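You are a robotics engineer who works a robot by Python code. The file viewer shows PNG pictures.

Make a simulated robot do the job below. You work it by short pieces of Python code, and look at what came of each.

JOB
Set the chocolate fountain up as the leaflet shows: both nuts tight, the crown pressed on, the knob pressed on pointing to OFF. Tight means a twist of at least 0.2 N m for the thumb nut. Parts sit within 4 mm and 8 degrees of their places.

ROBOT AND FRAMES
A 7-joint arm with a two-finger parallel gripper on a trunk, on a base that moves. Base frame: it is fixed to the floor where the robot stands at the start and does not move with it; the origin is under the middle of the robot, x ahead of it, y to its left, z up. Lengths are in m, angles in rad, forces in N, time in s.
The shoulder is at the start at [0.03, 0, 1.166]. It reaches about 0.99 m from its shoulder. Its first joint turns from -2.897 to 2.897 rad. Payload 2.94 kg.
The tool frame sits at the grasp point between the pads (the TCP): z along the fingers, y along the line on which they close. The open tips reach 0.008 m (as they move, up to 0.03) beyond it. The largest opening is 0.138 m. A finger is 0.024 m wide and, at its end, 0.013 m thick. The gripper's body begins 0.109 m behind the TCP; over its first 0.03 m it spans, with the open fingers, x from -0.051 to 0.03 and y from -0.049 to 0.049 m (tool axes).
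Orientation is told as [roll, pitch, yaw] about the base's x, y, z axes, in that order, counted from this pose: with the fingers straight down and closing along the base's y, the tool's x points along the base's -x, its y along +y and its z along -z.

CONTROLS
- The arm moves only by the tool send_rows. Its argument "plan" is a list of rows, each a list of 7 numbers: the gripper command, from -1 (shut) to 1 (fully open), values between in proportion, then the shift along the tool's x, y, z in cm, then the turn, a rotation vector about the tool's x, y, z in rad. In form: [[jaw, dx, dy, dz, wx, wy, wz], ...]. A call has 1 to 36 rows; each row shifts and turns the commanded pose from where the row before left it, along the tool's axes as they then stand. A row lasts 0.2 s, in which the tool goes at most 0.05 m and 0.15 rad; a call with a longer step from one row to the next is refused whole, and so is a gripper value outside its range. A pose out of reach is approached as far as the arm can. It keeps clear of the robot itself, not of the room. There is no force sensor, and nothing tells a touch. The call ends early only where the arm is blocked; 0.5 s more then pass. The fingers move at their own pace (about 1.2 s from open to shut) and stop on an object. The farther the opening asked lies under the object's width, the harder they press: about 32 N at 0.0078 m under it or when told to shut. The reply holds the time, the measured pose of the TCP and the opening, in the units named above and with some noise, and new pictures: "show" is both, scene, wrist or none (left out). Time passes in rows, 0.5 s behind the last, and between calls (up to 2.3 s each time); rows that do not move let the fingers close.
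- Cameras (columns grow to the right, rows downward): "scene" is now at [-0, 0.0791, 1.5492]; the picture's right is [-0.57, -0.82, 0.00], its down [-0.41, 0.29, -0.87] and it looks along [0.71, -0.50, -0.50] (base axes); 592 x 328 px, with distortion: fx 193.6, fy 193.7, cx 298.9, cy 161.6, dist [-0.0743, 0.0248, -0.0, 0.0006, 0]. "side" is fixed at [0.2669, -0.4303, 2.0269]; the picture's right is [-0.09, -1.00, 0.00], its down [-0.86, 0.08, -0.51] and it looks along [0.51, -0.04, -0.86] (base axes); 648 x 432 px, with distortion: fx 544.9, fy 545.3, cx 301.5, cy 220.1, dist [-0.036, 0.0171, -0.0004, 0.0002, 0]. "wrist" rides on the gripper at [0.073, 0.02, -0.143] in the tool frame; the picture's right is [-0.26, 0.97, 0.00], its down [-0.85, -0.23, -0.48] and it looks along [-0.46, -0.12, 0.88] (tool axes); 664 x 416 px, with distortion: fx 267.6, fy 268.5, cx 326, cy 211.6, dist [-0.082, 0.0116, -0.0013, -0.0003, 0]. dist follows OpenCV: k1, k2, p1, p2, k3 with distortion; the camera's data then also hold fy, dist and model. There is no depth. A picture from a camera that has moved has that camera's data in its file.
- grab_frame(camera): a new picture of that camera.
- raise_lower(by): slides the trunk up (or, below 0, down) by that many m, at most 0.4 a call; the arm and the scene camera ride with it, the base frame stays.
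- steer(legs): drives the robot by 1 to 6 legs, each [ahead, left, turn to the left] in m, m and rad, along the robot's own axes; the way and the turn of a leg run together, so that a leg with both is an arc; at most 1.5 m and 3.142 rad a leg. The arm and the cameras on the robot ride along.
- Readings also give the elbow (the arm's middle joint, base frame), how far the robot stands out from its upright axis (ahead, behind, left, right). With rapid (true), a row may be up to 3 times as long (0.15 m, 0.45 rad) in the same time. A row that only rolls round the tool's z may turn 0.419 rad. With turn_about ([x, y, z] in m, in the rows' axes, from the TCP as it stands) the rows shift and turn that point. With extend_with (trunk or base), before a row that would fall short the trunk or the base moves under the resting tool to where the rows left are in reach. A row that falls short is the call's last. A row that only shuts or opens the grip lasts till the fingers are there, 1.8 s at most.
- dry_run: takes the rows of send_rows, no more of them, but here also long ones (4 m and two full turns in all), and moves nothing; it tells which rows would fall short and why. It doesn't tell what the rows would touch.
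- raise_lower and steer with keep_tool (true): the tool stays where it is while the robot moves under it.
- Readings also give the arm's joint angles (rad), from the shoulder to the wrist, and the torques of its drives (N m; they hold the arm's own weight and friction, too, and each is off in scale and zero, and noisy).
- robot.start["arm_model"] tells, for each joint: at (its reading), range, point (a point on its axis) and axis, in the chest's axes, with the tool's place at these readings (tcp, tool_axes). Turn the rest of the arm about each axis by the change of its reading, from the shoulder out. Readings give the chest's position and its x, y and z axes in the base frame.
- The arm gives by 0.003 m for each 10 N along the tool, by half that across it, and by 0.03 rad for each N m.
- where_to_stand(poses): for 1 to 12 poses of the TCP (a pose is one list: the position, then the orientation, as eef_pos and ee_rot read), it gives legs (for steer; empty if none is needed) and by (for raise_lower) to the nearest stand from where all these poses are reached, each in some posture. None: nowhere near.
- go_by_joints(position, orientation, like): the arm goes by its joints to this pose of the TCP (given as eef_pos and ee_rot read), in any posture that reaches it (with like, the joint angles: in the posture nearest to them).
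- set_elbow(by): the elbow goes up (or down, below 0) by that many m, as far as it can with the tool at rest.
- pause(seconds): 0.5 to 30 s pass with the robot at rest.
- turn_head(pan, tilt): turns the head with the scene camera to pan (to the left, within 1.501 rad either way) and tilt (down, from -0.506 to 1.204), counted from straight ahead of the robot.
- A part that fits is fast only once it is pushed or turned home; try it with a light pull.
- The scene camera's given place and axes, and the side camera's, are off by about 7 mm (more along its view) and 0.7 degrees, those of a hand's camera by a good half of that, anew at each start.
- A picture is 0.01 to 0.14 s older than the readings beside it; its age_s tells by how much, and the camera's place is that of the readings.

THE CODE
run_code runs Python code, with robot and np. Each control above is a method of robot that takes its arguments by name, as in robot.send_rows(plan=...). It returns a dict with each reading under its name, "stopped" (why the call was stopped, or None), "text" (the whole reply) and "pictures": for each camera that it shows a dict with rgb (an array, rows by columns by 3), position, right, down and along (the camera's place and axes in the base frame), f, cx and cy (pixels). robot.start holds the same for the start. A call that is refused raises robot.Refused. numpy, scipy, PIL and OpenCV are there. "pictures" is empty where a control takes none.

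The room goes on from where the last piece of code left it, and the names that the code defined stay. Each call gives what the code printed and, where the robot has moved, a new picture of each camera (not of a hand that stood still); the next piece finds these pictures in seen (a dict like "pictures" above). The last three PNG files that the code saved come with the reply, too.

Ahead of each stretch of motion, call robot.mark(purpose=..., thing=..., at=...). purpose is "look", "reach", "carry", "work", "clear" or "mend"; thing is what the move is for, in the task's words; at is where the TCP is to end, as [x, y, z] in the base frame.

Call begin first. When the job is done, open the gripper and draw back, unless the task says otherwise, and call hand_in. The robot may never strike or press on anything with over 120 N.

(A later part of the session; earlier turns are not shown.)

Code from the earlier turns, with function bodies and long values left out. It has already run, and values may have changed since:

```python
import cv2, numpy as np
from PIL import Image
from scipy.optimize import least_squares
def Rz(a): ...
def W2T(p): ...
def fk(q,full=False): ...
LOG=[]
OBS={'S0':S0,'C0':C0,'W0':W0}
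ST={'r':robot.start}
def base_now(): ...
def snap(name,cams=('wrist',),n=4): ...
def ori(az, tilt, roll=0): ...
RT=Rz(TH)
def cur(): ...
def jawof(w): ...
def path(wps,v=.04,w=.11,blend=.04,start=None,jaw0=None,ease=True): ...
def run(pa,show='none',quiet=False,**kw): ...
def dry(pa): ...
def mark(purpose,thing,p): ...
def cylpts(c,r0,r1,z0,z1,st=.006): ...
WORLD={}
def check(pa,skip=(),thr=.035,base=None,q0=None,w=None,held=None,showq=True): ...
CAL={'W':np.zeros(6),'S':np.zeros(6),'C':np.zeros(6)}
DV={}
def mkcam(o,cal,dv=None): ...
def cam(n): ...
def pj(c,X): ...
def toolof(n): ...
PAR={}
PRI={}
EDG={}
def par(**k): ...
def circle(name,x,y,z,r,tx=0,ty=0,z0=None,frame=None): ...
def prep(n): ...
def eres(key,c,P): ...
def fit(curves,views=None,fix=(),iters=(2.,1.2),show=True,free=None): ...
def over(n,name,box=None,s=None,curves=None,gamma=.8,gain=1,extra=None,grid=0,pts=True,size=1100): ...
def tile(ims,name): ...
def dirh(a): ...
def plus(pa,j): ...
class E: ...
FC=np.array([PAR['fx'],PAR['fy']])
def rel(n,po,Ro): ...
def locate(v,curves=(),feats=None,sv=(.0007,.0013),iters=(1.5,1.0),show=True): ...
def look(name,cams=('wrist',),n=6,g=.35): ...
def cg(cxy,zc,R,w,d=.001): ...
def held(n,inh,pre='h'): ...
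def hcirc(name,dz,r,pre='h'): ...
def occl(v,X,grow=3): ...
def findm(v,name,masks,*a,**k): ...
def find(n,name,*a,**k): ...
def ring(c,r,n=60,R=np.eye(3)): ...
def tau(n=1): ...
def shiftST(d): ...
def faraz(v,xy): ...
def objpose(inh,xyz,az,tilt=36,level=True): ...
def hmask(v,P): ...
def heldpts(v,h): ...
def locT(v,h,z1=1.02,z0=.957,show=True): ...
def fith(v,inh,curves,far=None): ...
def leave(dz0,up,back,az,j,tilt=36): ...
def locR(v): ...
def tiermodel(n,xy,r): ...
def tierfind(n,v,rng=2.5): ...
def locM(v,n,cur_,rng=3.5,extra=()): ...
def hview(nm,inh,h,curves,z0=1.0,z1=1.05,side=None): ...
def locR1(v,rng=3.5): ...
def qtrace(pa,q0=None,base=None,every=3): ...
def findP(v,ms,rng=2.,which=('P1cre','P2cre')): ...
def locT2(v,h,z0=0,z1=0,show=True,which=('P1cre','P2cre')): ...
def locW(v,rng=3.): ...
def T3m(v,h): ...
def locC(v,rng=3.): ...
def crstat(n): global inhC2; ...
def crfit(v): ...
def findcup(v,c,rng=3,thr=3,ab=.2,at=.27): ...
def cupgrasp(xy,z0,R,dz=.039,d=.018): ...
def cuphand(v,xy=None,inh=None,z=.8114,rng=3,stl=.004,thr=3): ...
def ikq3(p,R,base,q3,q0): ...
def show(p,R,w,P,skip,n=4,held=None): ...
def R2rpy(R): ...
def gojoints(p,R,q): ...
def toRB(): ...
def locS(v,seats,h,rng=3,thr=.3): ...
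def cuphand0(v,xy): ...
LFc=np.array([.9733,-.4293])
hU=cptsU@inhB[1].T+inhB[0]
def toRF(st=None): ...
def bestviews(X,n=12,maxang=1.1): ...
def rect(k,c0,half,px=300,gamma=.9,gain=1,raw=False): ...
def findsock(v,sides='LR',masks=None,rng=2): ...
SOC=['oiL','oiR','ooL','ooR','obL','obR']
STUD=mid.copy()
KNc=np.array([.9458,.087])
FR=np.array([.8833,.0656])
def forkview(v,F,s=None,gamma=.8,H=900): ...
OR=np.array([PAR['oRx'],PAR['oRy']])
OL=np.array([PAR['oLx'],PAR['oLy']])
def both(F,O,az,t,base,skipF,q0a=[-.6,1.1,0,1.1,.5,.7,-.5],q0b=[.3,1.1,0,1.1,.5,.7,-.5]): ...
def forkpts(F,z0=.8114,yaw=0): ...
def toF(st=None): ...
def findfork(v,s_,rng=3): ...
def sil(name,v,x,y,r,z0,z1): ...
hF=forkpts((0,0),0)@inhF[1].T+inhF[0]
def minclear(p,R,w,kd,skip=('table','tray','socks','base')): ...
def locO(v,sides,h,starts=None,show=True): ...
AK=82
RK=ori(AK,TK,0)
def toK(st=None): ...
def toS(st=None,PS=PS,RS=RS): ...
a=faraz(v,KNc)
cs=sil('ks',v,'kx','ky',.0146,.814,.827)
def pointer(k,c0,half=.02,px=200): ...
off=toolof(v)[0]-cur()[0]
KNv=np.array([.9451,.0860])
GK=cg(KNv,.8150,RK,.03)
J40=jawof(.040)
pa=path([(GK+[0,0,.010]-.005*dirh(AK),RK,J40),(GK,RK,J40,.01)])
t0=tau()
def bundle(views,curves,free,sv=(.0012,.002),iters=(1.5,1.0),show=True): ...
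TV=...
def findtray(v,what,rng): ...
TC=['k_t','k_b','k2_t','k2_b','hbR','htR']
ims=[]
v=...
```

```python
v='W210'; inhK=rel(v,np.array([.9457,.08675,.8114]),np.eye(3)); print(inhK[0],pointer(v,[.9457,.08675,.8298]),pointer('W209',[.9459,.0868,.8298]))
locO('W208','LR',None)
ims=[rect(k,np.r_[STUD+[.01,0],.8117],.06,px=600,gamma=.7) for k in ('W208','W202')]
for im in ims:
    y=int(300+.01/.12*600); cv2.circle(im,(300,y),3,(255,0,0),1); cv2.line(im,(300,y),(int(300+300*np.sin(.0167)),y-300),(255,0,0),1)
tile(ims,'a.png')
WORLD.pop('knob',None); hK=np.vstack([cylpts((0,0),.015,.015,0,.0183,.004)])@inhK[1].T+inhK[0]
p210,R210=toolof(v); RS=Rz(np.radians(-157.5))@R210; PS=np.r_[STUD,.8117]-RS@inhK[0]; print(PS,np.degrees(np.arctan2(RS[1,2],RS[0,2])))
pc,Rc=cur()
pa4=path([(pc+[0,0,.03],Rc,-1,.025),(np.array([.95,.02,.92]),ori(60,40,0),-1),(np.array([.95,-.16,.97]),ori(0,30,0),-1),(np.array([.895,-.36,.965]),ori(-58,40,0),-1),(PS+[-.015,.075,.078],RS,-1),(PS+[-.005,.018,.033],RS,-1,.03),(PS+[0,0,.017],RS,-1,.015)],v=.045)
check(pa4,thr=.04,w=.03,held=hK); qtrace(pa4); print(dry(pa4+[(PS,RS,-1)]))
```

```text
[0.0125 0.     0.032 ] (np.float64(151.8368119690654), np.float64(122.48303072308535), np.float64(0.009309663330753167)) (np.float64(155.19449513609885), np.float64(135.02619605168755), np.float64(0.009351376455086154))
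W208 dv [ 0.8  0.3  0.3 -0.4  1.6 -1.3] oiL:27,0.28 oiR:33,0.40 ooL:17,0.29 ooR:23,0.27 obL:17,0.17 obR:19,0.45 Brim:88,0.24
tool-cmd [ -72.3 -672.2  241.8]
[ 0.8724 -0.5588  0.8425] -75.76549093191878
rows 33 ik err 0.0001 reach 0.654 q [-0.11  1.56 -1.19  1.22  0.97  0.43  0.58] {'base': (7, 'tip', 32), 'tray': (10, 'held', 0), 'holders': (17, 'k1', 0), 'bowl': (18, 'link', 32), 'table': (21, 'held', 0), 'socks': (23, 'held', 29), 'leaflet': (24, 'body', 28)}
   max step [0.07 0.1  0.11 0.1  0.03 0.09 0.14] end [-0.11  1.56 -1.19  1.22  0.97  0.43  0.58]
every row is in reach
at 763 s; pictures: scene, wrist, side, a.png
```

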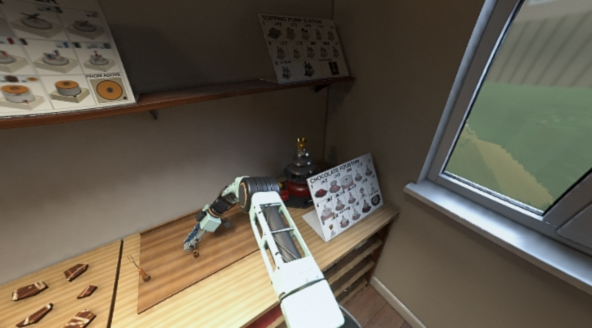

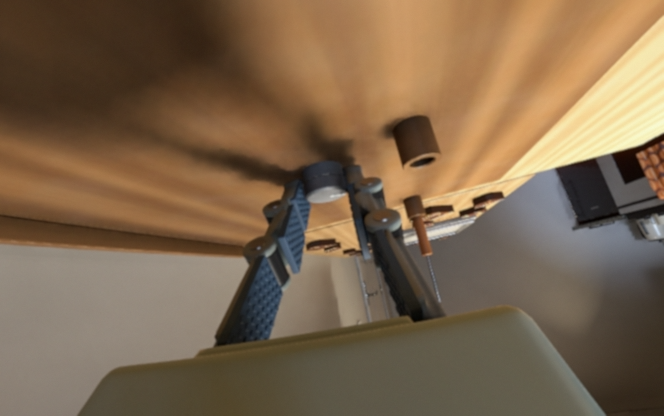

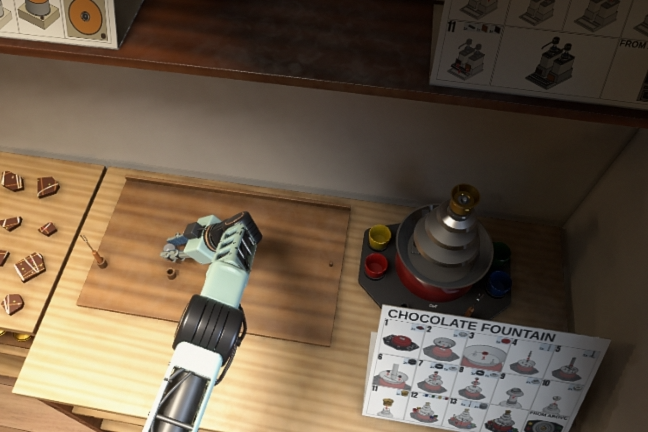

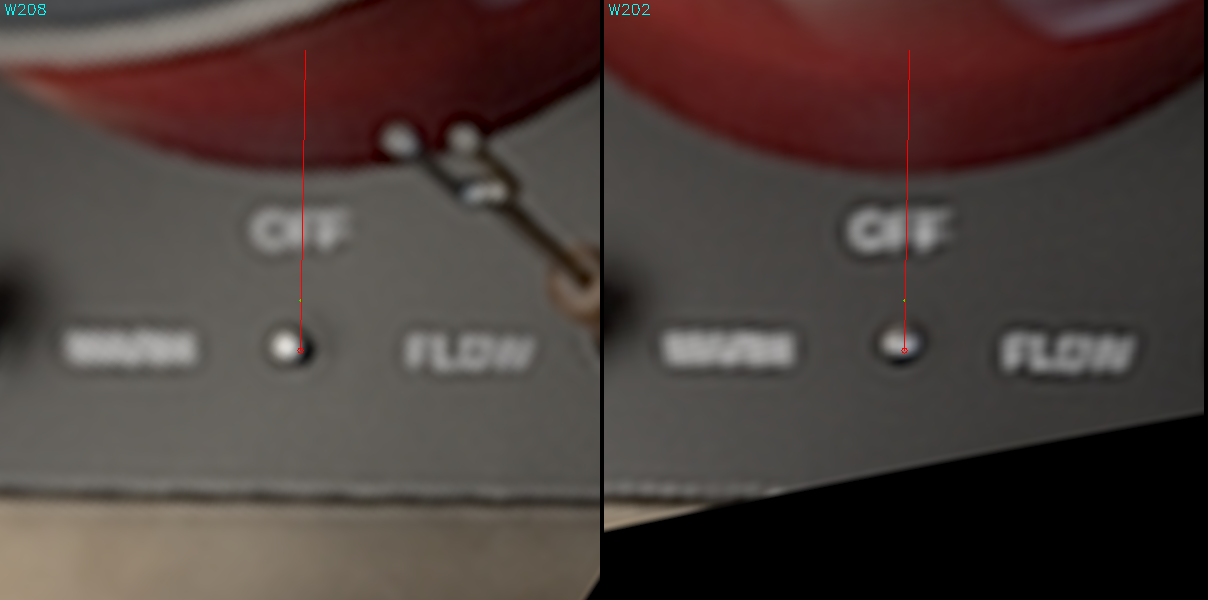

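```python
from scipy.ndimage import gaussian_filter
def stripefit(k,c0,z=.831,r0=.001,r1=.013,w=.0026,th0=156.6,R=np.eye(3),fixz=False,fixr=False,show=True,rmask=.0135,sig0=1.0):
    c=cam(k); P3=lambda Q:np.asarray(Q)@R.T+np.r_[c0[0],c0[1],.8114] if len(c0)==2 else np.asarray(Q)@R.T+c0
    zz=z-.8114
    ringU=pj(c,P3([[rmask*np.cos(a),rmask*np.sin(a),.0190] for a in np.linspace(0,2*np.pi,40)])); x0,y0=(ringU.min(0)-4).astype(int); x1,y1=(ringU.max(0)+5).astype(int)
    img=(OBS[k]['rgbf'][y0:y1,x0:x1].mean(2)/255)**2.2; S=8
    m=np.zeros(((y1-y0)*S,(x1-x0)*S),np.uint8); toS=lambda U:np.round(((U-[x0,y0]+.5)*S-.5)*16).astype(np.int32)
    cv2.fillConvexPoly(m,toS(ringU),1,shift=4); m=m.reshape(y1-y0,S,x1-x0,S).mean((1,3))>.99
    YY,XX_=np.mgrid[y0:y1,x0:x1]; xs=(XX_-XX_.mean())/20; ys=(YY-YY.mean())/20
    def model(x):
        th,zz_,a0,a1,sg,lat=x; d=np.array([np.cos(np.radians(th)),np.sin(np.radians(th)),0]); n=np.array([-d[1],d[0],0])
        Q=[d*t+n*(s+lat)+[0,0,zz_] for t in np.linspace(a0,a1,30) for s in np.linspace(-w/2,w/2,7)]; U=pj(c,P3(Q))
        return np.exp(-((XX_[...,None]-U[:,0])**2+(YY[...,None]-U[:,1])**2)/(2*sg*sg)).mean(2)
    def res(x,full=False):
        M=model(x); A=np.c_[M[m],M[m]*xs[m],np.ones(m.sum()),xs[m],ys[m],xs[m]**2,xs[m]*ys[m],ys[m]**2]; co=np.linalg.lstsq(A,img[m],rcond=None)[0]; e=(A@co-img[m])/img[m].mean()/.03
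        if full: return M,A@co
        return np.r_[e,(x[1]-zz)/(.00005 if fixz else .001),(x[2]-r0)/(.0002 if fixr else .001),(x[3]-r1)/(.0002 if fixr else .001),x[5]/(.0001 if fixr else .001)]
    s=least_squares(res,[th0,zz,r0,r1,sig0,0],x_scale=[1,1e-3,1e-3,1e-3,.1,1e-3],loss='soft_l1'); sd=np.sqrt(np.diag(np.linalg.inv(s.jac.T@s.jac)))
    if show: print(k,'th %.1f(%.1f) z %.4f r0 %.4f r1 %.4f sig %.2f lat %.4f cost %.1f n %d'%(s.x[0],sd[0],s.x[1]+.8114,*s.x[2:],s.cost,m.sum()))
    M,fitv=res(s.x,True); im2=img.copy(); im2[m]=fitv
    return np.hstack([cv2.resize(np.dstack([np.clip(255*np.clip(a/img.max(),0,1)**.45,0,255).astype(np.uint8)]*3),None,fx=10,fy=10,interpolation=cv2.INTER_NEAREST) for a in (img,im2)])
ims=[stripefit(k,[.9459,.0868]) for k in ['W16','W131','W130','W91','W92','W209']]+[stripefit('W210',[.9457,.08675])]
Wd=max(i.shape[1] for i in ims[3:]); Image.fromarray(np.vstack([np.pad(i,((0,4),(0,Wd-i.shape[1]),(0,0))) for i in ims[3:]])).save('a.png')
```

```text
W16 th 156.6(0.1) z 0.7997 r0 -0.0175 r1 -0.0030 sig 0.87 lat 0.0197 cost 849.7 n 1981
W131 th 156.1(0.1) z 0.8250 r0 -0.0051 r1 0.0069 sig 1.14 lat 0.0009 cost 1044.9 n 1592
W130 th 156.2(0.1) z 0.7825 r0 -0.0387 r1 -0.0239 sig 0.87 lat 0.0047 cost 646.1 n 1182
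W91 th 156.6(0.3) z 0.8295 r0 -0.0005 r1 0.0112 sig 0.70 lat -0.0010 cost 177.2 n 497
W92 th 156.9(0.4) z 0.8303 r0 -0.0001 r1 0.0122 sig 0.78 lat -0.0009 cost 118.1 n 480
W209 th 158.2(1.0) z 0.8315 r0 0.0026 r1 0.0140 sig 1.02 lat 0.0001 cost 229.2 n 351
W210 th 150.2(1.1) z 0.8315 r0 0.0023 r1 0.0145 sig 1.25 lat 0.0004 cost 510.2 n 330
at 763 s; pictures: a.png
```

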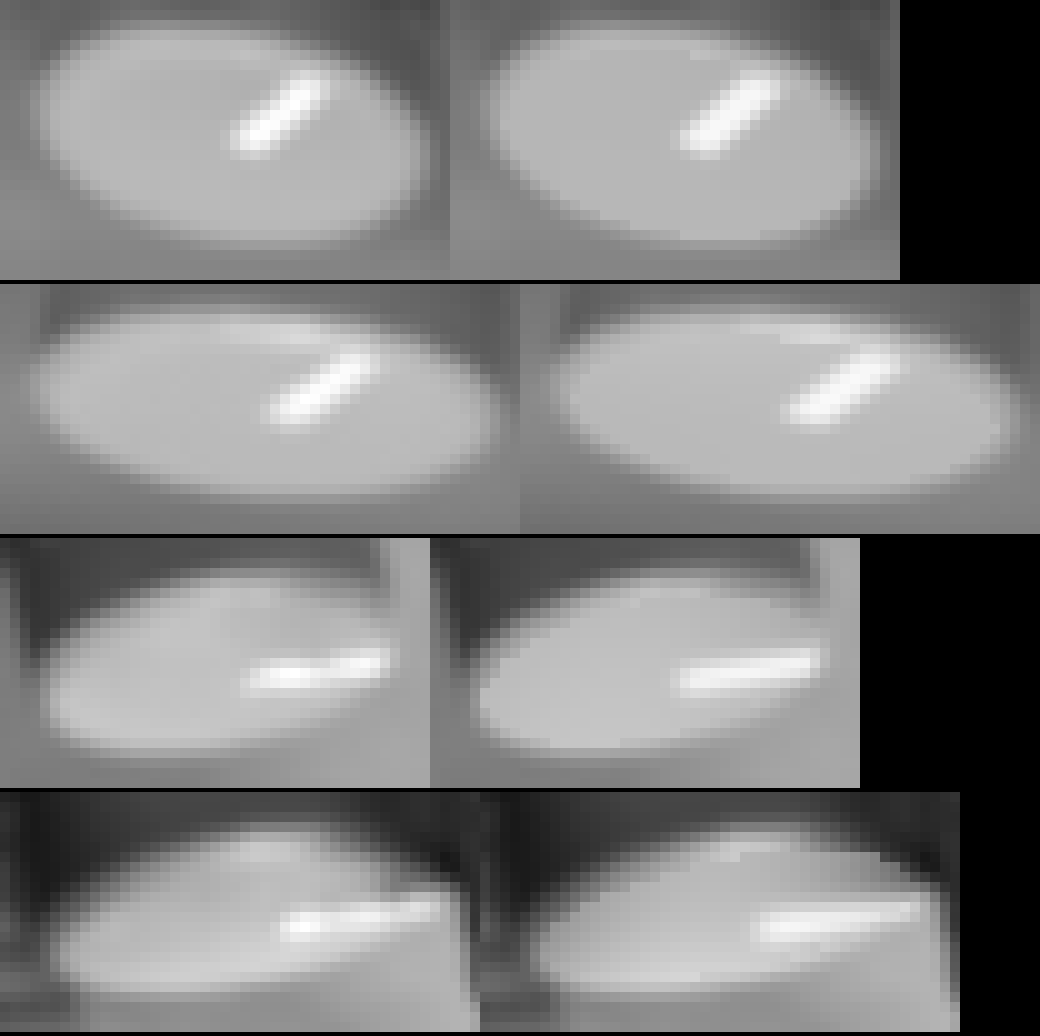

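```python
RS=Rz(np.radians(-156.5))@R210; PS=np.r_[STUD,.8117]-RS@inhK[0]
pa4=path([(pc+[0,0,.03],Rc,-1,.025),(np.array([.95,.02,.92]),ori(60,40,0),-1),(np.array([.95,-.16,.97]),ori(0,30,0),-1),(np.array([.895,-.36,.965]),ori(-58,40,0),-1),(PS+[-.015,.075,.078],RS,-1),(PS+[-.005,.018,.033],RS,-1,.03),(PS+[0,0,.017],RS,-1,.015)],v=.045)
check(pa4,thr=.03,w=.03,held=hK)
mark('carry','knob',PS); run(pa4); look('211',('wrist','side'),n=14); t0=tau()
v='W211'; hcirc('hk_b',0,.0148); hcirc('hk_t',.0182,.015); held(v,inhK)
def studpts(): return [ring(np.r_[STUD,.8117],.002),ring(np.r_[STUD,.8188],.003)]
over(v,'a.png',box=(0,0,664,416),s=2,curves=['hk_b','hk_t','Brim','inLF']+SOC,gamma=.5,pts=False)
over(v,'b.png',box=(285,115,375,215),s=10,curves=['hk_b','hk_t'],extra=studpts(),gamma=.5)
```

```text
rows 33 ik err 0.0001 reach 0.654 q [-0.11  1.54 -1.16  1.24  0.98  0.41  0.54] {'base': (7, 'tip', 32), 'tray': (10, 'held', 0), 'holders': (17, 'k1', 0), 'bowl': (19, 'link', 32), 'table': (21, 'held', 0), 'leaflet': (22, 'body', 28), 'socks': (23, 'held', 29)}
t 769.7 stopped None tcp(T) [ 0.8745 -0.5585  0.8585] err mm [ 2.3  0.4 -1. ] rad [ 0.    -0.001  0.   ] w 0.0301 
  q [-0.11, 1.548, -1.166, 1.227, 0.979, 0.408, 0.543] tau [0.04, -21.27, -8.8, -1.37, -0.16, -1.26, -0.11] chest [ 0.2449 -0.0988  1.1672] elbow [ 0.6389 -0.0888  1.1646]
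W211 tool [ 0.8741 -0.5591  0.8578] tool-cmd [ 2.  -0.2 -1.7] [ 0.9 -1.7  1.7]
at 770 s; pictures: scene, wrist, side, a.png, b.png
```

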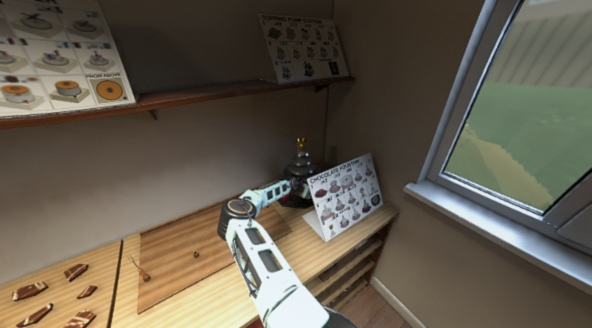

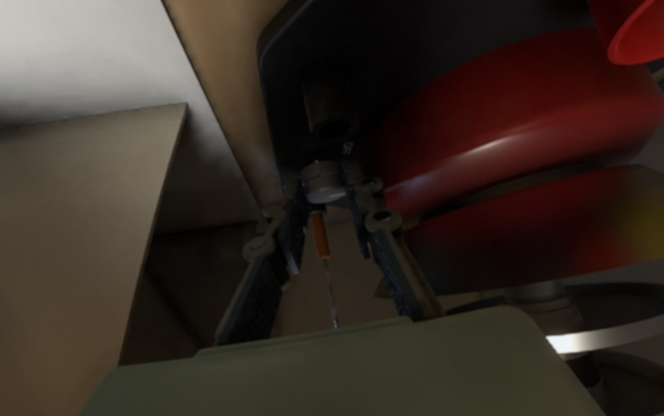

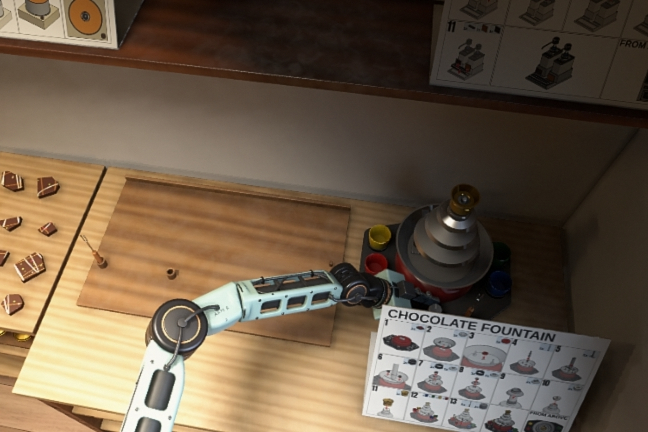

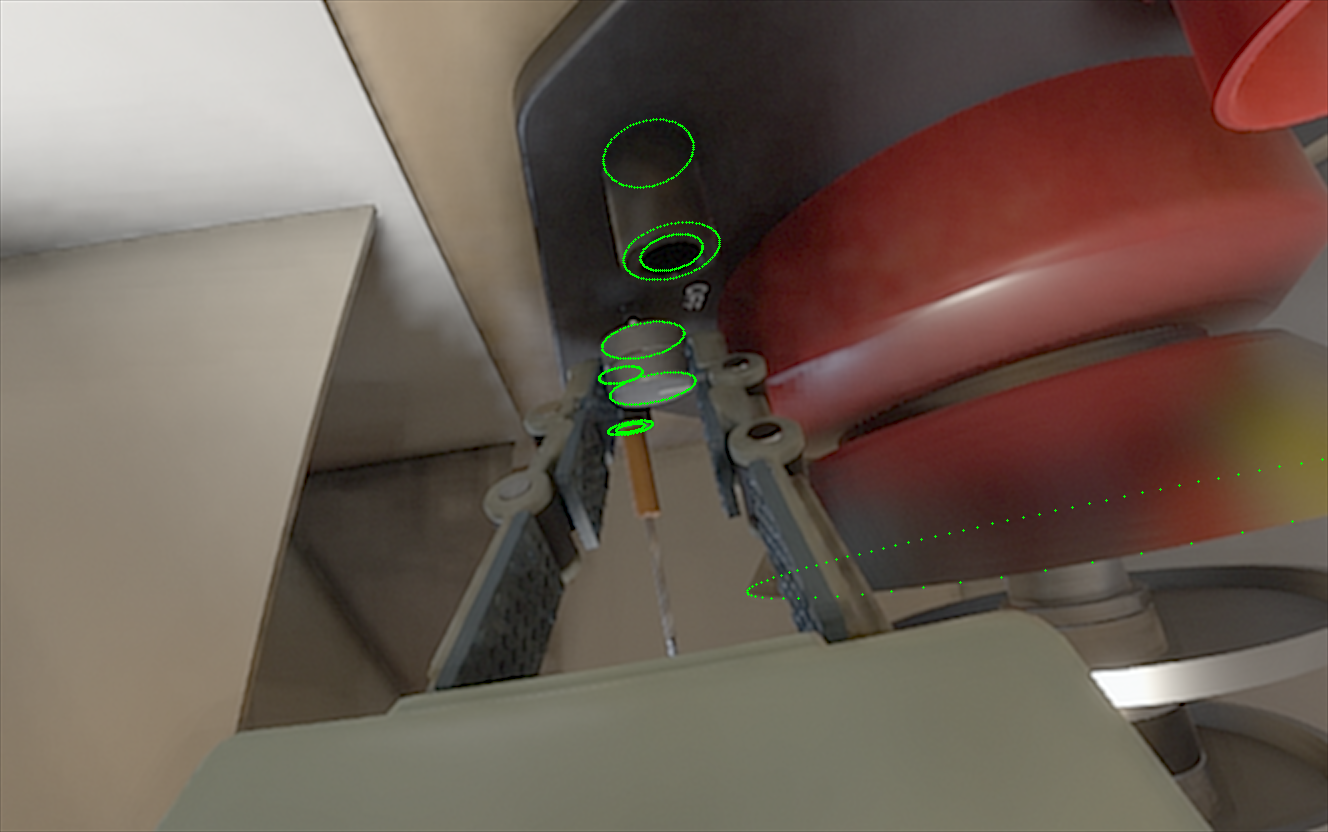

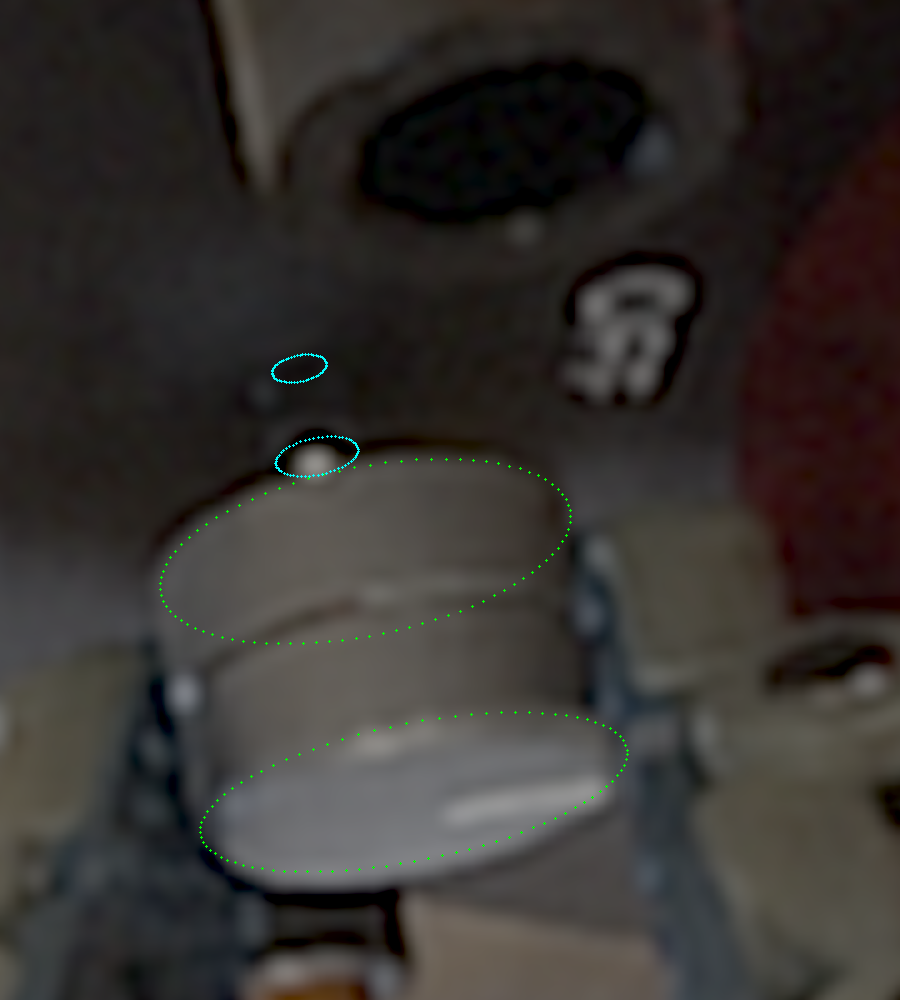

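```python
snap('212',('wrist','side'),40); v='W212'
locO(v,'L',hK); held(v,inhK); print('knob base',np.round([PAR['hx'],PAR['hy'],PAR['hz']],4),STUD,PAR['htx'],PAR['hty'])
over(v,'b.png',box=(285,50,375,215),s=7,curves=['hk_b','hk_t','oiL','ooL','obL'],extra=studpts(),gamma=.45)
p_,R_=toolof(v); Rk=R_@inhK[1]; c0=p_+R_@inhK[0]
im=stripefit(v,c0,R=Rk); im2=stripefit(v,c0,R=Rk,r0=.0015,r1=.0135,fixr=True,z=.8313); im3=stripefit('W209',[.9459,.0868],r0=.0015,r1=.0135,fixr=True,z=.8313)
print('yaw of knob frame',np.degrees(np.arctan2(Rk[1,0],Rk[0,0])),pointer(v,c0+[0,0,.0195]))
Image.fromarray(im).save('a.png')
u=pj(cam('S212'),c0+[0,0,.019]).astype(int); u0=pj(cam('S161'),np.array([.9459,.0868,.83])).astype(int)
tile([over('S212',None,box=(u[0]-20,u[1]-20,u[0]+20,u[1]+20),s=14,curves=[],extra=[ring(c0+[0,0,.019],.015)],gamma=.5),over('S161',None,box=(u0[0]-20,u0[1]-20,u0[0]+20,u0[1]+20),s=14,curves=[],gamma=1)],'c.png')
```

```text
W212 dv [ 0.1  2.  -0.3 -1.4  1.2 -0.2] oiL:73,0.25 ooL:15,0.16 obL:10,0.70 Brim:13,0.11
tool-cmd [ 1.3  1.8 -1.3]
knob base [ 0.8783 -0.5719  0.8269] [ 0.8762 -0.5737] -0.0004959973228292631 -0.000513536011230125
W212 th 161.0(0.6) z 0.8313 r0 0.0022 r1 0.0125 sig 0.92 lat -0.0001 cost 238.3 n 330
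W212 th 160.9(0.6) z 0.8313 r0 0.0022 r1 0.0125 sig 0.92 lat -0.0000 cost 244.4 n 330
W209 th 158.4(1.0) z 0.8315 r0 0.0026 r1 0.0136 sig 1.02 lat 0.0000 cost 233.1 n 351
yaw of knob frame -156.41319288508268 (np.float64(-0.22693572343653923), np.float64(-7.812585557168816), np.float64(0.0074354504311281355))
at 770 s; pictures: b.png, a.png, c.png
```

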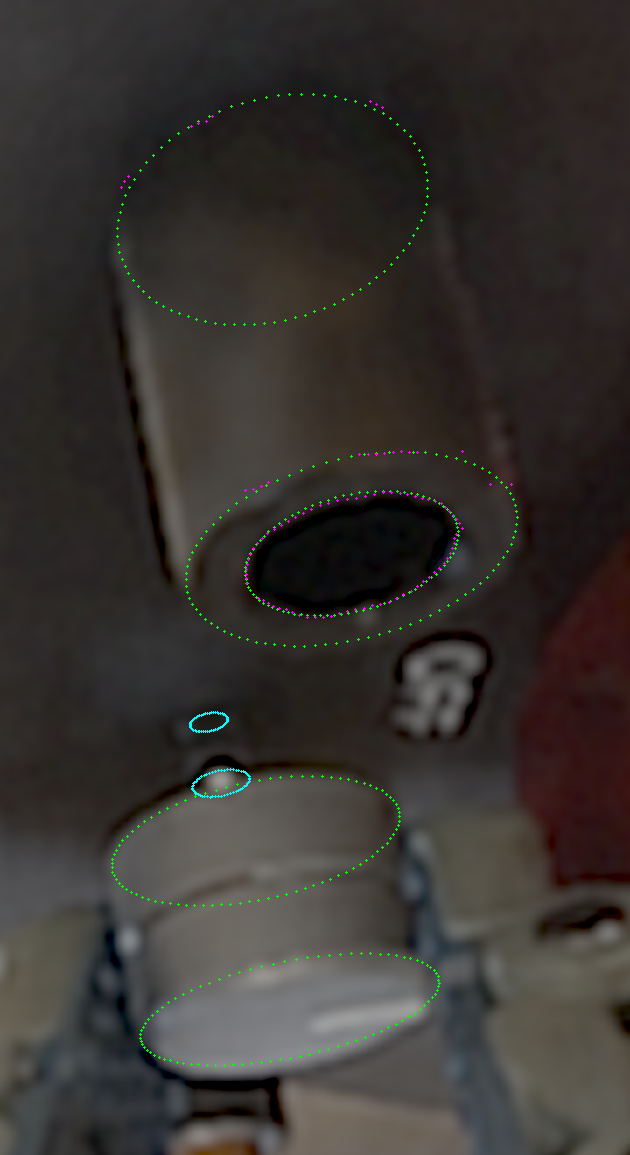

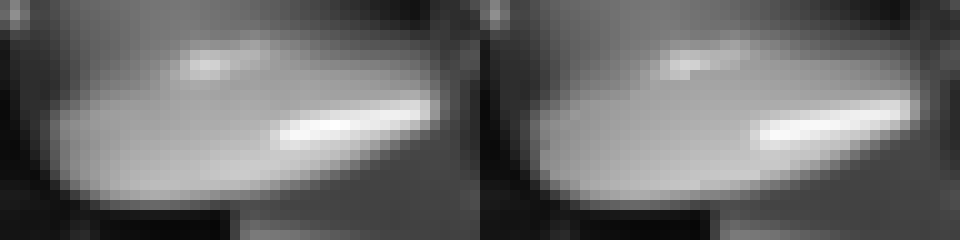

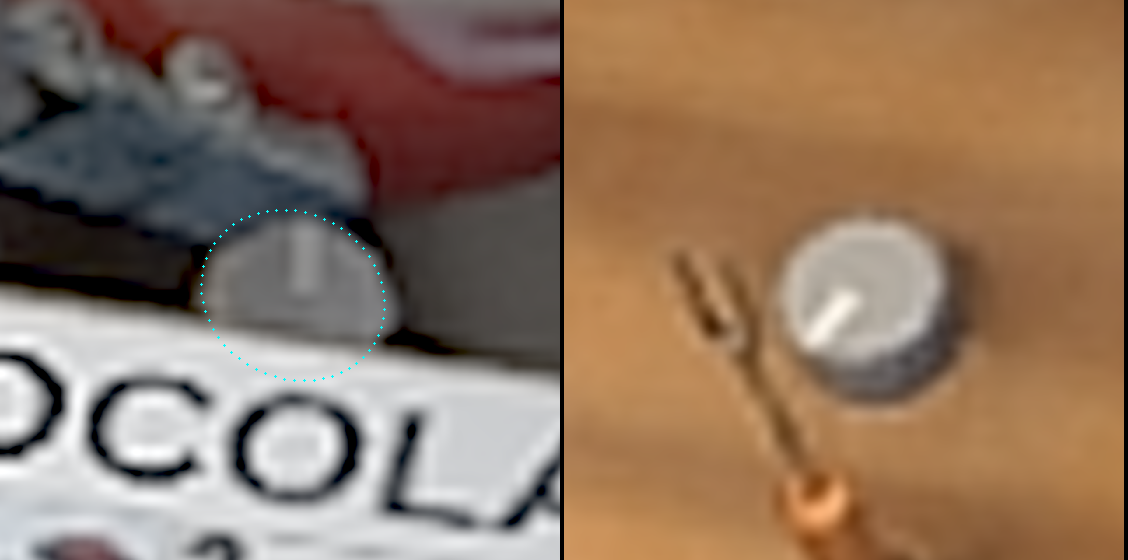

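```python
def ptr2(k,c0,half=.02,px=200):
    g=np.linspace(half,-half,px); U,V=np.meshgrid(g,g,indexing='ij'); X=np.c_[c0[0]+U.ravel(),c0[1]+V.ravel(),np.full(U.size,c0[2])]
    uv=pj(cam(k),X).reshape(px,px,2).astype(np.float32); im=cv2.remap(prep(k).astype(np.float32),uv[...,0],uv[...,1],cv2.INTER_CUBIC).mean(2); return im
print('side',pointer('S212',c0+[0,-.0015,.0195]),pointer('S161',[.9459,.0868,.831]))
par(rbx=(FC[0],.002),rby=(FC[1],.002),rbr=(.098,.004),rbz=(.8117,.0003),rcx=(LFc[0],.002),rcy=(LFc[1],.002),rcz=(.8525,.001),rcr=(.0268,.0005))
circle('rb','rbx','rby','rbz','rbr'); circle('rc','rcx','rcy','rcz','rcr')
def findrb(v,rng=4):
    a=faraz(v,FC); ms=[occl(v,WORLD[n_],3) for n_ in ('cLF','cRF','cLB')]+[occl(v,cylpts(O,.011,.011,.812,.84),3) for O in (OL,OR)]
    if v in ('W205','W206'): ms.append(occl(v,heldpts(v,hF),3))
    if v in ('W211','W212'): ms.append(occl(v,heldpts(v,hK),3))
    findm(v,'rb',ms,rng,arc=(a+.33,a+.67),thr=1.,step=1.5)
RV=['W182','W184','W193','W195','W200','W205','W206','W208','W202','W199']
for v_ in ['W202','W199','W195']: locO(v_,'LR',hU if v_=='W199' else None,show=False)
for v_ in RV: findrb(v_)
for v_ in ['W202','W199','W195']: find(v_,'rc',2.5,thr=2,step=1.,arc=(faraz(v_,LFc)-.3,faraz(v_,LFc)+.3))
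fit(['rb','rc'],views=RV,show=False)
s=bundle(RV,['rb','rc','Brim','inLF','inRF']+SOC,['rbx','rby','rbr','rcx','rcy','rcz'],sv=(.0015,.0025))
tile([over(v_,None,curves=['rb'],gamma=.5,size=700) for v_ in ('W184','W205')],'a.png')
```

```text
side (np.float64(88.40255933531743), np.float64(178.15645882603079), np.float64(0.012497843545709635)) (np.float64(156.89282509422694), np.float64(152.364107208627), np.float64(0.006862013222499672))
tool-cmd [ -1.7  38.3 271.2]
tool-cmd [ 10.7  21.5 266.1]
tool-cmd [ 54.7 161.9  59.9]
rbx 1010.8(0.2)  rby -576.1(0.1)  rbr 99.3(0.1)  rcx 973.4(0.3)  rcy -428.0(0.2)  rcz 854.2(0.2)
W182 [ 0.6  0.3 -0.4 -1.5 -1.1 -6.4] inLF:119,0.34 Brim:82,0.31 rb:44,0.15
W184 [-0.3 -0.8 -0.9  1.  -3.6 -2.7] inLF:117,0.45 Brim:68,0.30 oiL:35,0.57 ooL:20,0.26 obL:23,0.36 oiR:19,0.39 ooR:14,0.57 obR:16,0.03 rb:45,0.10
W193 [ 0.   2.1 -1.2 -1.  -2.2 -3.4] inLF:50,0.89 Brim:82,0.35 oiL:52,0.47 ooL:39,0.35 obL:39,0.16 oiR:31,0.55 ooR:25,0.43 obR:25,0.10 rb:69,0.17
W195 [-0.5  1.4 -0.4 -1.3 -2.  -3.8] oiL:43,0.43 ooL:26,0.29 obL:29,0.11 oiR:22,0.56 ooR:19,0.43 obR:20,0.25 Brim:79,0.29 rb:68,0.20 rc:77,0.23
W200 [-1.3 -2.5  0.6 -0.4 -4.8 -4.8] inRF:57,0.49 Brim:79,0.30 oiL:39,0.79 ooL:29,0.27 obL:27,0.32 oiR:56,0.30 ooR:44,0.28 obR:25,0.49 rb:57,0.12
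W205 [ 0.8 -2.2  0.1 -0.2 -0.3  1.6] oiL:17,0.23 ooL:13,0.40 obL:16,0.09 oiR:27,0.23 ooR:29,0.26 obR:21,0.28 Brim:58,0.18 rb:69,0.14
W206 [-0.3 -0.8 -0.5 -1.  -1.5 -0.6] oiL:10,0.35 ooL:14,0.26 obL:15,0.15 ooR:13,0.40 obR:24,0.19 Brim:47,0.14 rb:52,0.19
W208 [ 0.8  0.5  0.3 -0.8  1.9 -1.9] oiL:27,0.29 ooL:17,0.31 obL:17,0.15 oiR:33,0.41 ooR:22,0.21 obR:19,0.39 Brim:87,0.22 rb:104,0.17
W202 [ 0.5 -0.3  0.2 -0.6  0.9 -3. ] oiL:33,0.21 ooL:21,0.14 obL:20,0.30 oiR:38,0.19 ooR:24,0.19 obR:10,0.07 Brim:81,0.24 rb:93,0.11 rc:53,0.20
W199 [ 0.8 -0.9  0.3 -0.7 -1.  -3.3] oiL:18,0.10 oiR:37,0.21 ooR:24,0.30 obR:23,0.05 Brim:79,0.23 rb:95,0.14 rc:62,0.18
at 770 s; pictures: a.png
```

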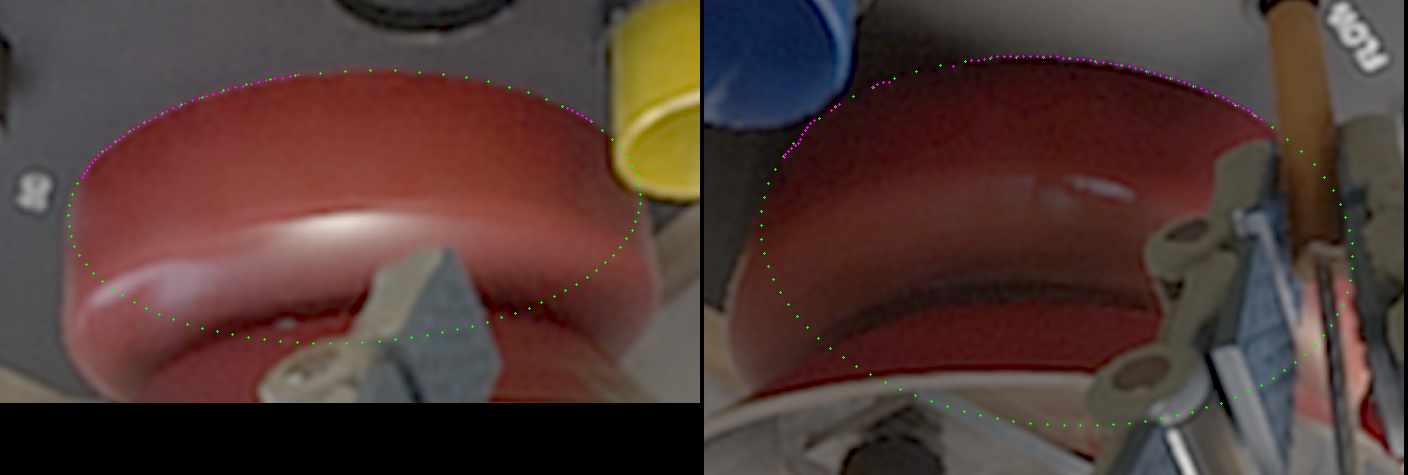

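```python
v='W212'; findrb(v,3); a=faraz(v,LFc); find(v,'rc',4,thr=3,step=1.5,arc=(a-.45,a+.45))
cs=sil('os',v,'oLx','oLy',.0106,.817,.835)
findsock(v,'L',[occl(v,heldpts(v,hK),2)],1.5)
for k_ in ['ooL','obL']: 
    aa=faraz(v,OL); find(v,k_,1.5,arc=(aa+.3,aa+.7),pol=0,thr=.2,step=1.,wt=.4)
for c_ in cs: find(v,c_,2,thr=.3,step=1.,wt=.5)
findm(v,'Brim',[occl(v,heldpts(v,hK),2)],3,pol=0,thr=.8)
ALL=RV+[v,'W64','W85','W86','W44','W95']
for a_ in ['oLx','oLy','oRx','oRy','sLFx','sLFy','sRFx','sRFy']: PRI[a_]=(PAR[a_],.002)
s=bundle(ALL,['rb','rc','Brim','inLF','inRF']+SOC+cs,['rbx','rby','rbr','rcx','rcy','rcz','oLx','oLy','oRx','oRy','sLFx','sLFy','sRFx','sRFy','oz'],sv=(.0012,.002),iters=(1.2,))
OL=np.array([PAR['oLx'],PAR['oLy']]); OR=np.array([PAR['oRx'],PAR['oRy']]); STUD=(OL+OR)/2
held(v,inhK); print('knob base',np.round([PAR['hx'],PAR['hy'],PAR['hz']],4),STUD,'tool-cmd',(toolof(v)[0]-cur()[0])*1e3)
over(v,'a.png',box=(280,0,664,310),s=3.6,curves=['rb','rc','Brim','oiL','ooL','obL']+cs,extra=studpts(),gamma=.45)
```

```text
rbx 1011.0(0.2)  rby -575.5(0.1)  rbr 99.9(0.1)  rcx 972.7(0.3)  rcy -427.8(0.2)  rcz 853.8(0.2)  oLx 876.7(0.1)  oLy -501.5(0.1)  oRx 874.8(0.1)  oRy -645.3(0.1)  sLFx 972.8(0.2)  sLFy -428.1(0.2)  sRFx 969.3(0.2)  sRFy -721.4(0.2)  oz 838.9(0.1)
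W182 [-0.6  2.2 -0.3 -2.2 -1.6 -2.4] inLF:119,0.24 Brim:85,0.21 rb:44,0.10
W184 [-1.   0.6 -0.2  0.8 -1.4 -1. ] inLF:120,0.25 Brim:73,0.35 oiL:35,0.48 ooL:21,0.16 obL:23,0.18 oiR:21,0.46 ooR:14,0.54 obR:16,0.10 rb:47,0.08
W193 [-0.8  2.6 -0.7 -0.3 -0.5 -1.5] inLF:54,0.45 Brim:87,0.38 oiL:57,0.50 ooL:39,0.28 obL:39,0.20 oiR:31,0.52 ooR:25,0.46 obR:24,0.10 rb:69,0.13
W195 [-1.3  1.3 -0.4 -1.7 -0.6 -1.4] oiL:43,0.36 ooL:26,0.29 obL:29,0.15 oiR:24,0.55 ooR:19,0.45 obR:20,0.12 Brim:79,0.36 rb:68,0.21 rc:76,0.21
W200 [-0.4 -1.9  0.5 -0.3 -2.7 -1.1] inRF:56,0.20 Brim:83,0.21 oiL:40,0.70 ooL:29,0.21 obL:28,0.36 oiR:60,0.37 ooR:45,0.25 obR:26,0.25 rb:58,0.14
W205 [ 0.6 -1.9  0.3 -0.3  0.2  0.7] oiL:18,0.38 ooL:14,0.46 obL:17,0.27 oiR:27,0.19 ooR:30,0.25 obR:21,0.26 Brim:58,0.14 rb:69,0.13
W206 [-0.3 -1.  -0.4 -0.6 -1.   0.2] oiL:11,0.46 ooL:14,0.20 obL:15,0.29 ooR:14,0.36 obR:23,0.18 Brim:49,0.17 rb:52,0.22
W208 [ 0.7  0.3  0.5 -0.3  2.  -1. ] oiL:27,0.26 ooL:17,0.30 obL:17,0.28 oiR:35,0.41 ooR:23,0.25 obR:19,0.34 Brim:87,0.24 rb:104,0.16
W202 [ 0.4 -0.3  0.2 -0.7  1.3 -1.4] oiL:33,0.19 ooL:21,0.17 obL:20,0.37 oiR:38,0.17 ooR:24,0.19 obR:11,0.05 Brim:82,0.31 rb:93,0.05 rc:54,0.26
W199 [ 0.9 -0.9  0.2 -0.7  0.1 -1.7] oiL:17,0.18 oiR:37,0.22 ooR:24,0.26 obR:23,0.10 Brim:80,0.27 rb:96,0.10 rc:62,0.16
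W212 [-0.2  1.9 -0.1  0.4  0.6 -0.5] oiL:72,0.33 ooL:43,0.56 obL:36,0.55 Brim:13,0.29 rb:83,0.12 rc:26,0.39 osa:33,0.25 osb:32,0.96
W64 [-1.7 -0.2 -1.7 -2.9 -5.4  3.1] Brim:40,0.29 oiR:61,0.25 ooR:42,0.32 obR:40,0.31
W85 [-0.9  1.  -0.7 -3.9 -1.   0. ] Brim:47,0.17 oiL:79,0.38 ooL:49,0.12 obL:24,0.11 oiR:36,0.45 ooR:24,0.25 obR:25,0.16
W86 [-0.5  1.5 -0.3 -5.  -0.2  4.4] Brim:54,0.18 oiL:73,0.34 ooL:48,0.17 obL:46,0.20 oiR:36,0.32 ooR:23,0.40 obR:24,0.14
W44 [ 0.5  1.1  1.1  0.8 -0.1 -1.6] Brim:52,0.35 oiL:65,0.33 ooL:39,0.17 obL:38,0.12 oiR:27,0.42 ooR:18,0.28 obR:22,0.23
W95 [-0.2 -0.3  1.  -2.2 -3.6  1.6] Brim:81,0.26 oiL:32,0.36 ooL:24,0.10 obL:18,0.34
knob base [ 0.8779 -0.5719  0.8268] [ 0.8758 -0.5734] tool-cmd [ 0.949   1.7368 -1.3888]
at 770 s; pictures: a.png
```

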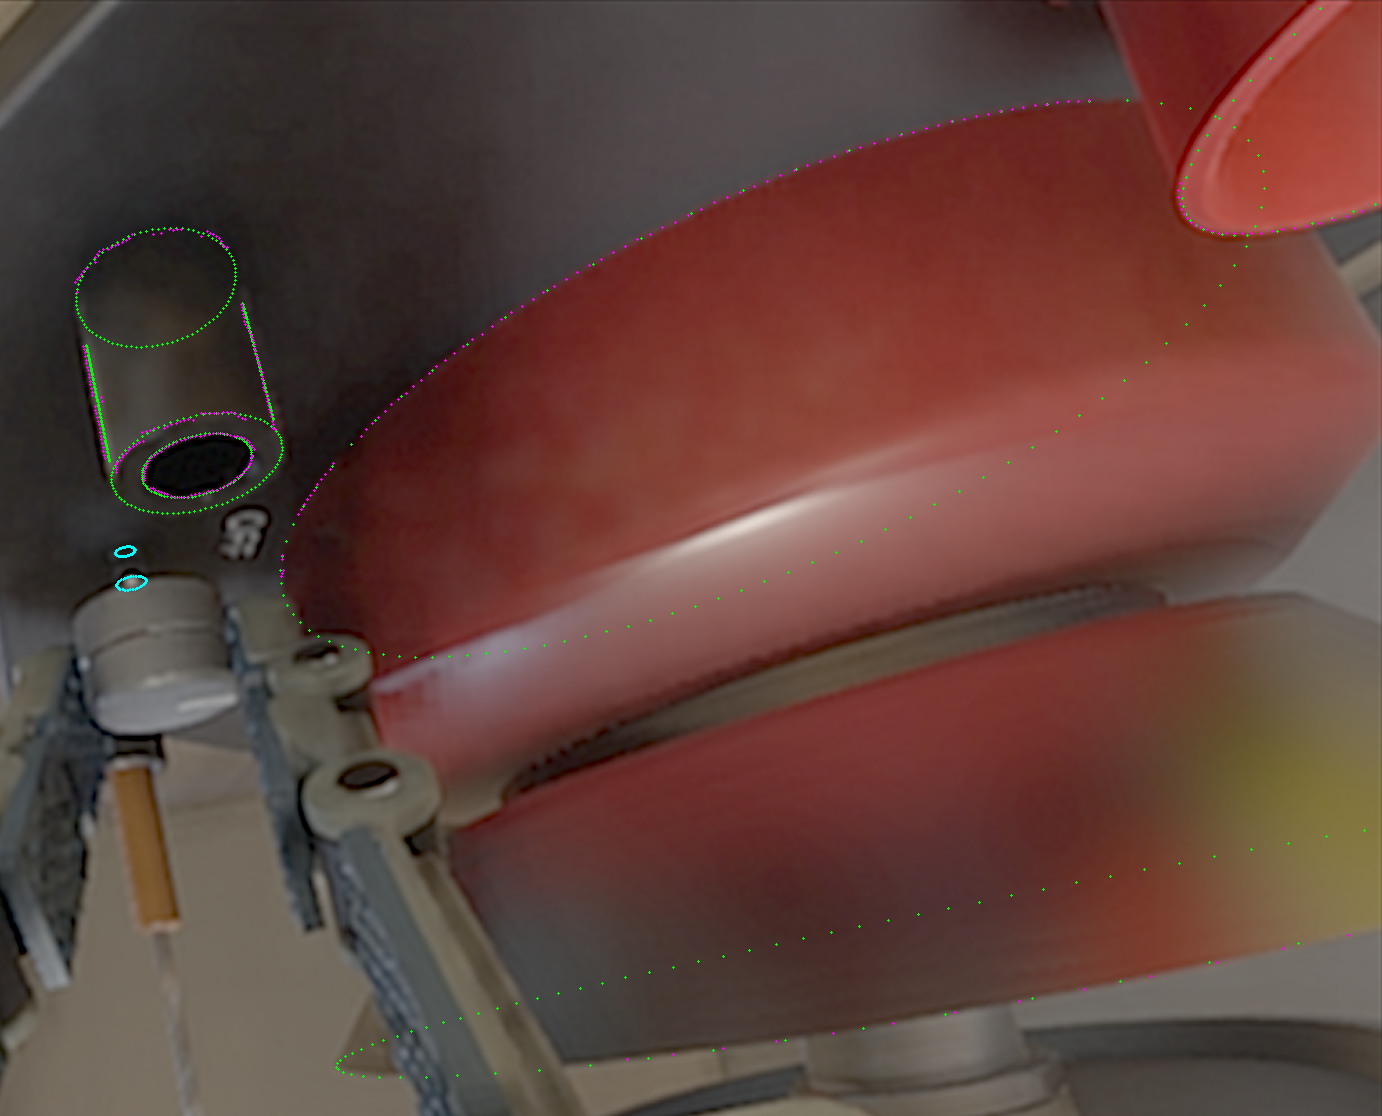

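```python
def knobstat(n,nn=24):
    look(n,n=nn,g=0); v='W'+n; DV[v]=DV['W212'].copy(); mk=[occl(v,heldpts(v,hK),2)]
    for it in range(2):
        rng=3 if it==0 else 1.5
        a=faraz(v,FC); findm(v,'rb',mk+[occl(v,WORLD['cLF'],3),occl(v,cylpts(OL,.011,.011,.812,.84),3)],rng,arc=(a+.33,a+.67),thr=1.,step=1.5)
        a=faraz(v,LFc); find(v,'rc',rng+1,thr=3,step=1.5,arc=(a-.45,a+.45)); findm(v,'oiL',mk,rng,pol=1,thr=.4,step=1.); findm(v,'Brim',mk,rng,pol=0,thr=.8)
        locate(v,['rb','rc','oiL','Brim'],sv=(.0012,.002),iters=(),show=it==1)
    held(v,inhK); print('knob base',np.round([PAR['hx'],PAR['hy'],PAR['hz']],4),'off stud',((np.array([PAR['hx'],PAR['hy']])-STUD)*1e3).round(1),'tool-cmd',((toolof(v)[0]-cur()[0])*1e3).round(1),'dtau',(tau()-t0).round(2))
    over(v,'a.png',box=(285,105,385,215),s=9,curves=['hk_b','hk_t','oiL','rb'],extra=studpts(),gamma=.45,pts=False)
pc,Rc=cur(); d=np.array([-.0021,-.0015,0])
pa=path([(pc+d+[0,0,-.002],Rc,-1,.003),(pc+d+[0,0,-.010],Rc,-1,.003)])
run(pa); knobstat('213')
```

```text
t 770.9 stopped None tcp(T) [ 0.8719 -0.5611  0.8503] err mm [ 1.1 -0.7  1.3] rad [ 0.    -0.002  0.002] w 0.0301 
  q [-0.105, 1.559, -1.157, 1.225, 0.981, 0.394, 0.545] tau [0.4, -19.2, -7.37, -0.84, -0.13, -0.79, -0.09] chest [ 0.2445 -0.0983  1.1672] elbow [ 0.6343 -0.0932  1.1572]
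W213 tool [ 0.8718 -0.5611  0.8507] tool-cmd [ 1.  -0.8  1.7] [-0.7 -2.9  0.2]
W213 dv [-0.4  3.   0.4  2.2  0.4  0.4] rb:75,0.20 rc:33,0.35 oiL:61,0.48
knob base [ 0.8756 -0.5728  0.8199] off stud [-0.2  0.6] tool-cmd [0.6 2.3 1.7] dtau [0.36 2.07 1.43 0.53 0.03 0.47 0.02]
at 771 s; pictures: scene, wrist, side, a.png
```

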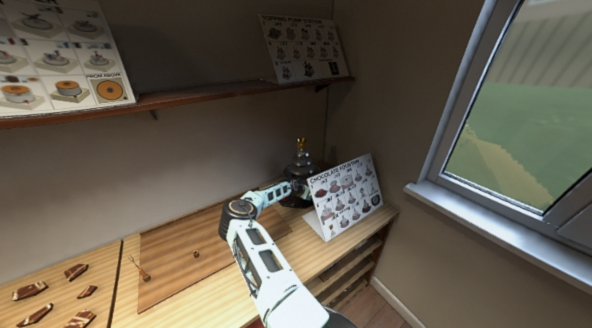

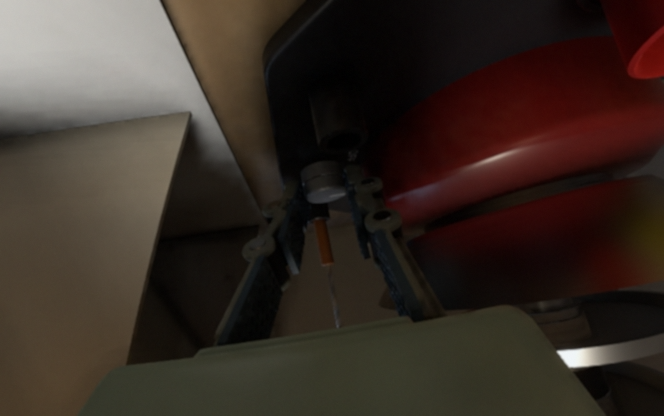

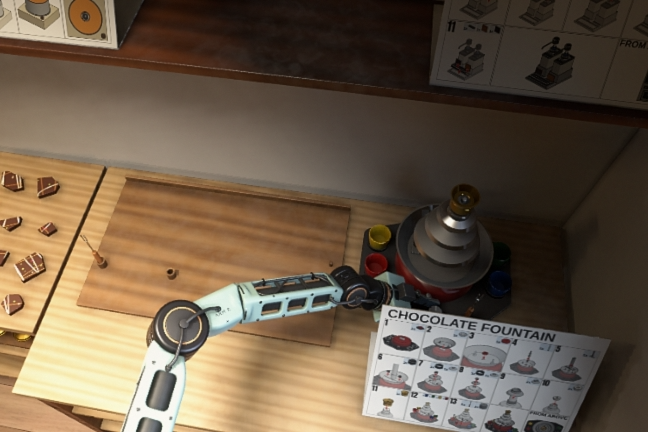

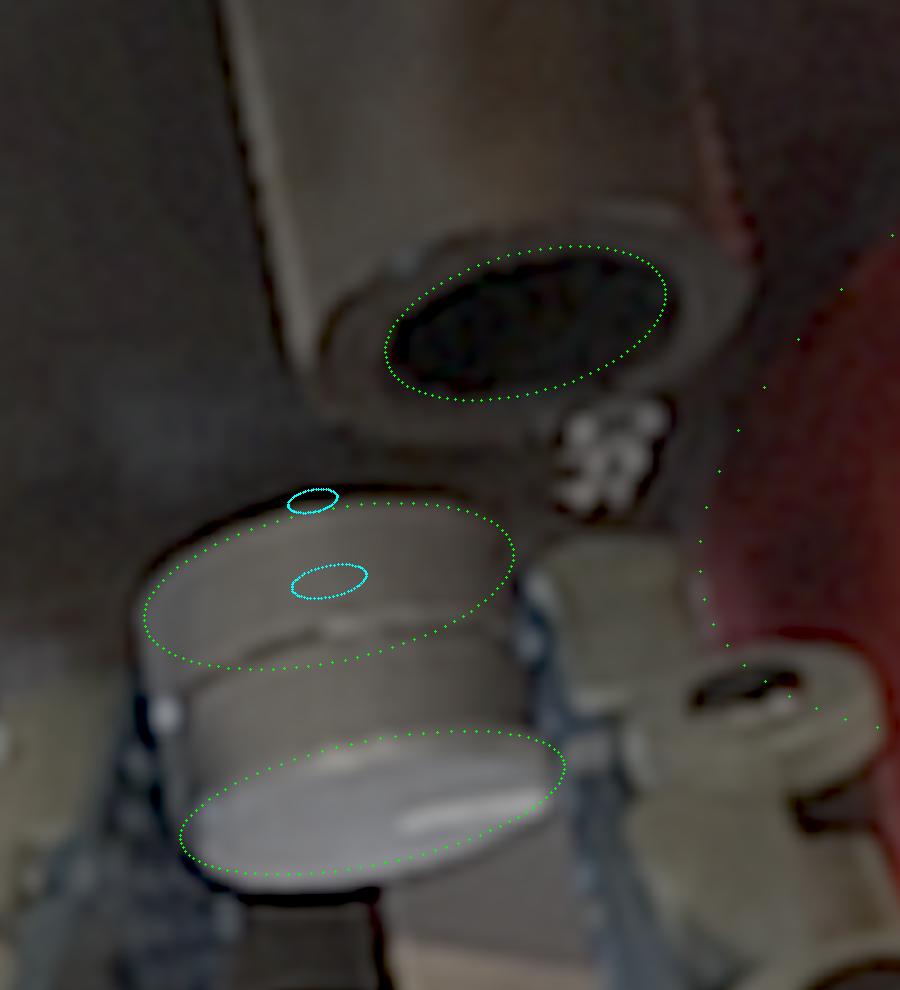

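```python
def jacT(pt):
    q=np.array(ST['r']['joint angles']); c,h=base_now(); pp,RR,P,A=fk(q,True); Rc=RT.T@Rz(h); P=W2T(P@Rz(h).T+c); A=A@Rc.T
    return np.cross(A,pt-P)
def force(dt,pt):
    J=jacT(pt); sg=np.array([.3,.3,.3,.25,.12,.12,.05]); F=np.linalg.lstsq(-J/sg[:,None],dt/sg,rcond=None)[0]; C=np.linalg.inv((J/sg[:,None]).T@(J/sg[:,None]))
    print('force on the hand',F.round(1),'+-',np.sqrt(np.diag(C)).round(1),'res',(dt+J@F).round(2)); return F
F=force(tau()-t0,np.r_[STUD,.82]); print(jacT(np.r_[STUD,.82]).round(2))
print([ (l['t'],np.round(l['joint torques'],2)) for l in LOG[-3:]])
```

```text
force on the hand [-0.   0.9  3.4] +- [0.5 0.6 0.6] res [-0.18  0.17 -0.08  0.06 -0.06 -0.04  0.02]
[[-0.48 -0.6  -0.  ]
 [-0.35 -0.04 -0.55]
 [-0.03  0.35 -0.54]
 [-0.58 -0.23 -0.08]
 [ 0.1   0.07 -0.04]
 [-0.2   0.13 -0.19]
 [ 0.01  0.   -0.  ]]
[(762.7, array([  0.3 , -23.17,   4.05,  -6.79,   1.  ,   0.63,  -0.06])), (769.7, array([  0.04, -21.27,  -8.8 ,  -1.37,  -0.16,  -1.26,  -0.11])), (770.9, array([  0.4 , -19.2 ,  -7.37,  -0.84,  -0.13,  -0.79,  -0.09]))]
at 771 s; pictures: none, as the robot has not moved
```

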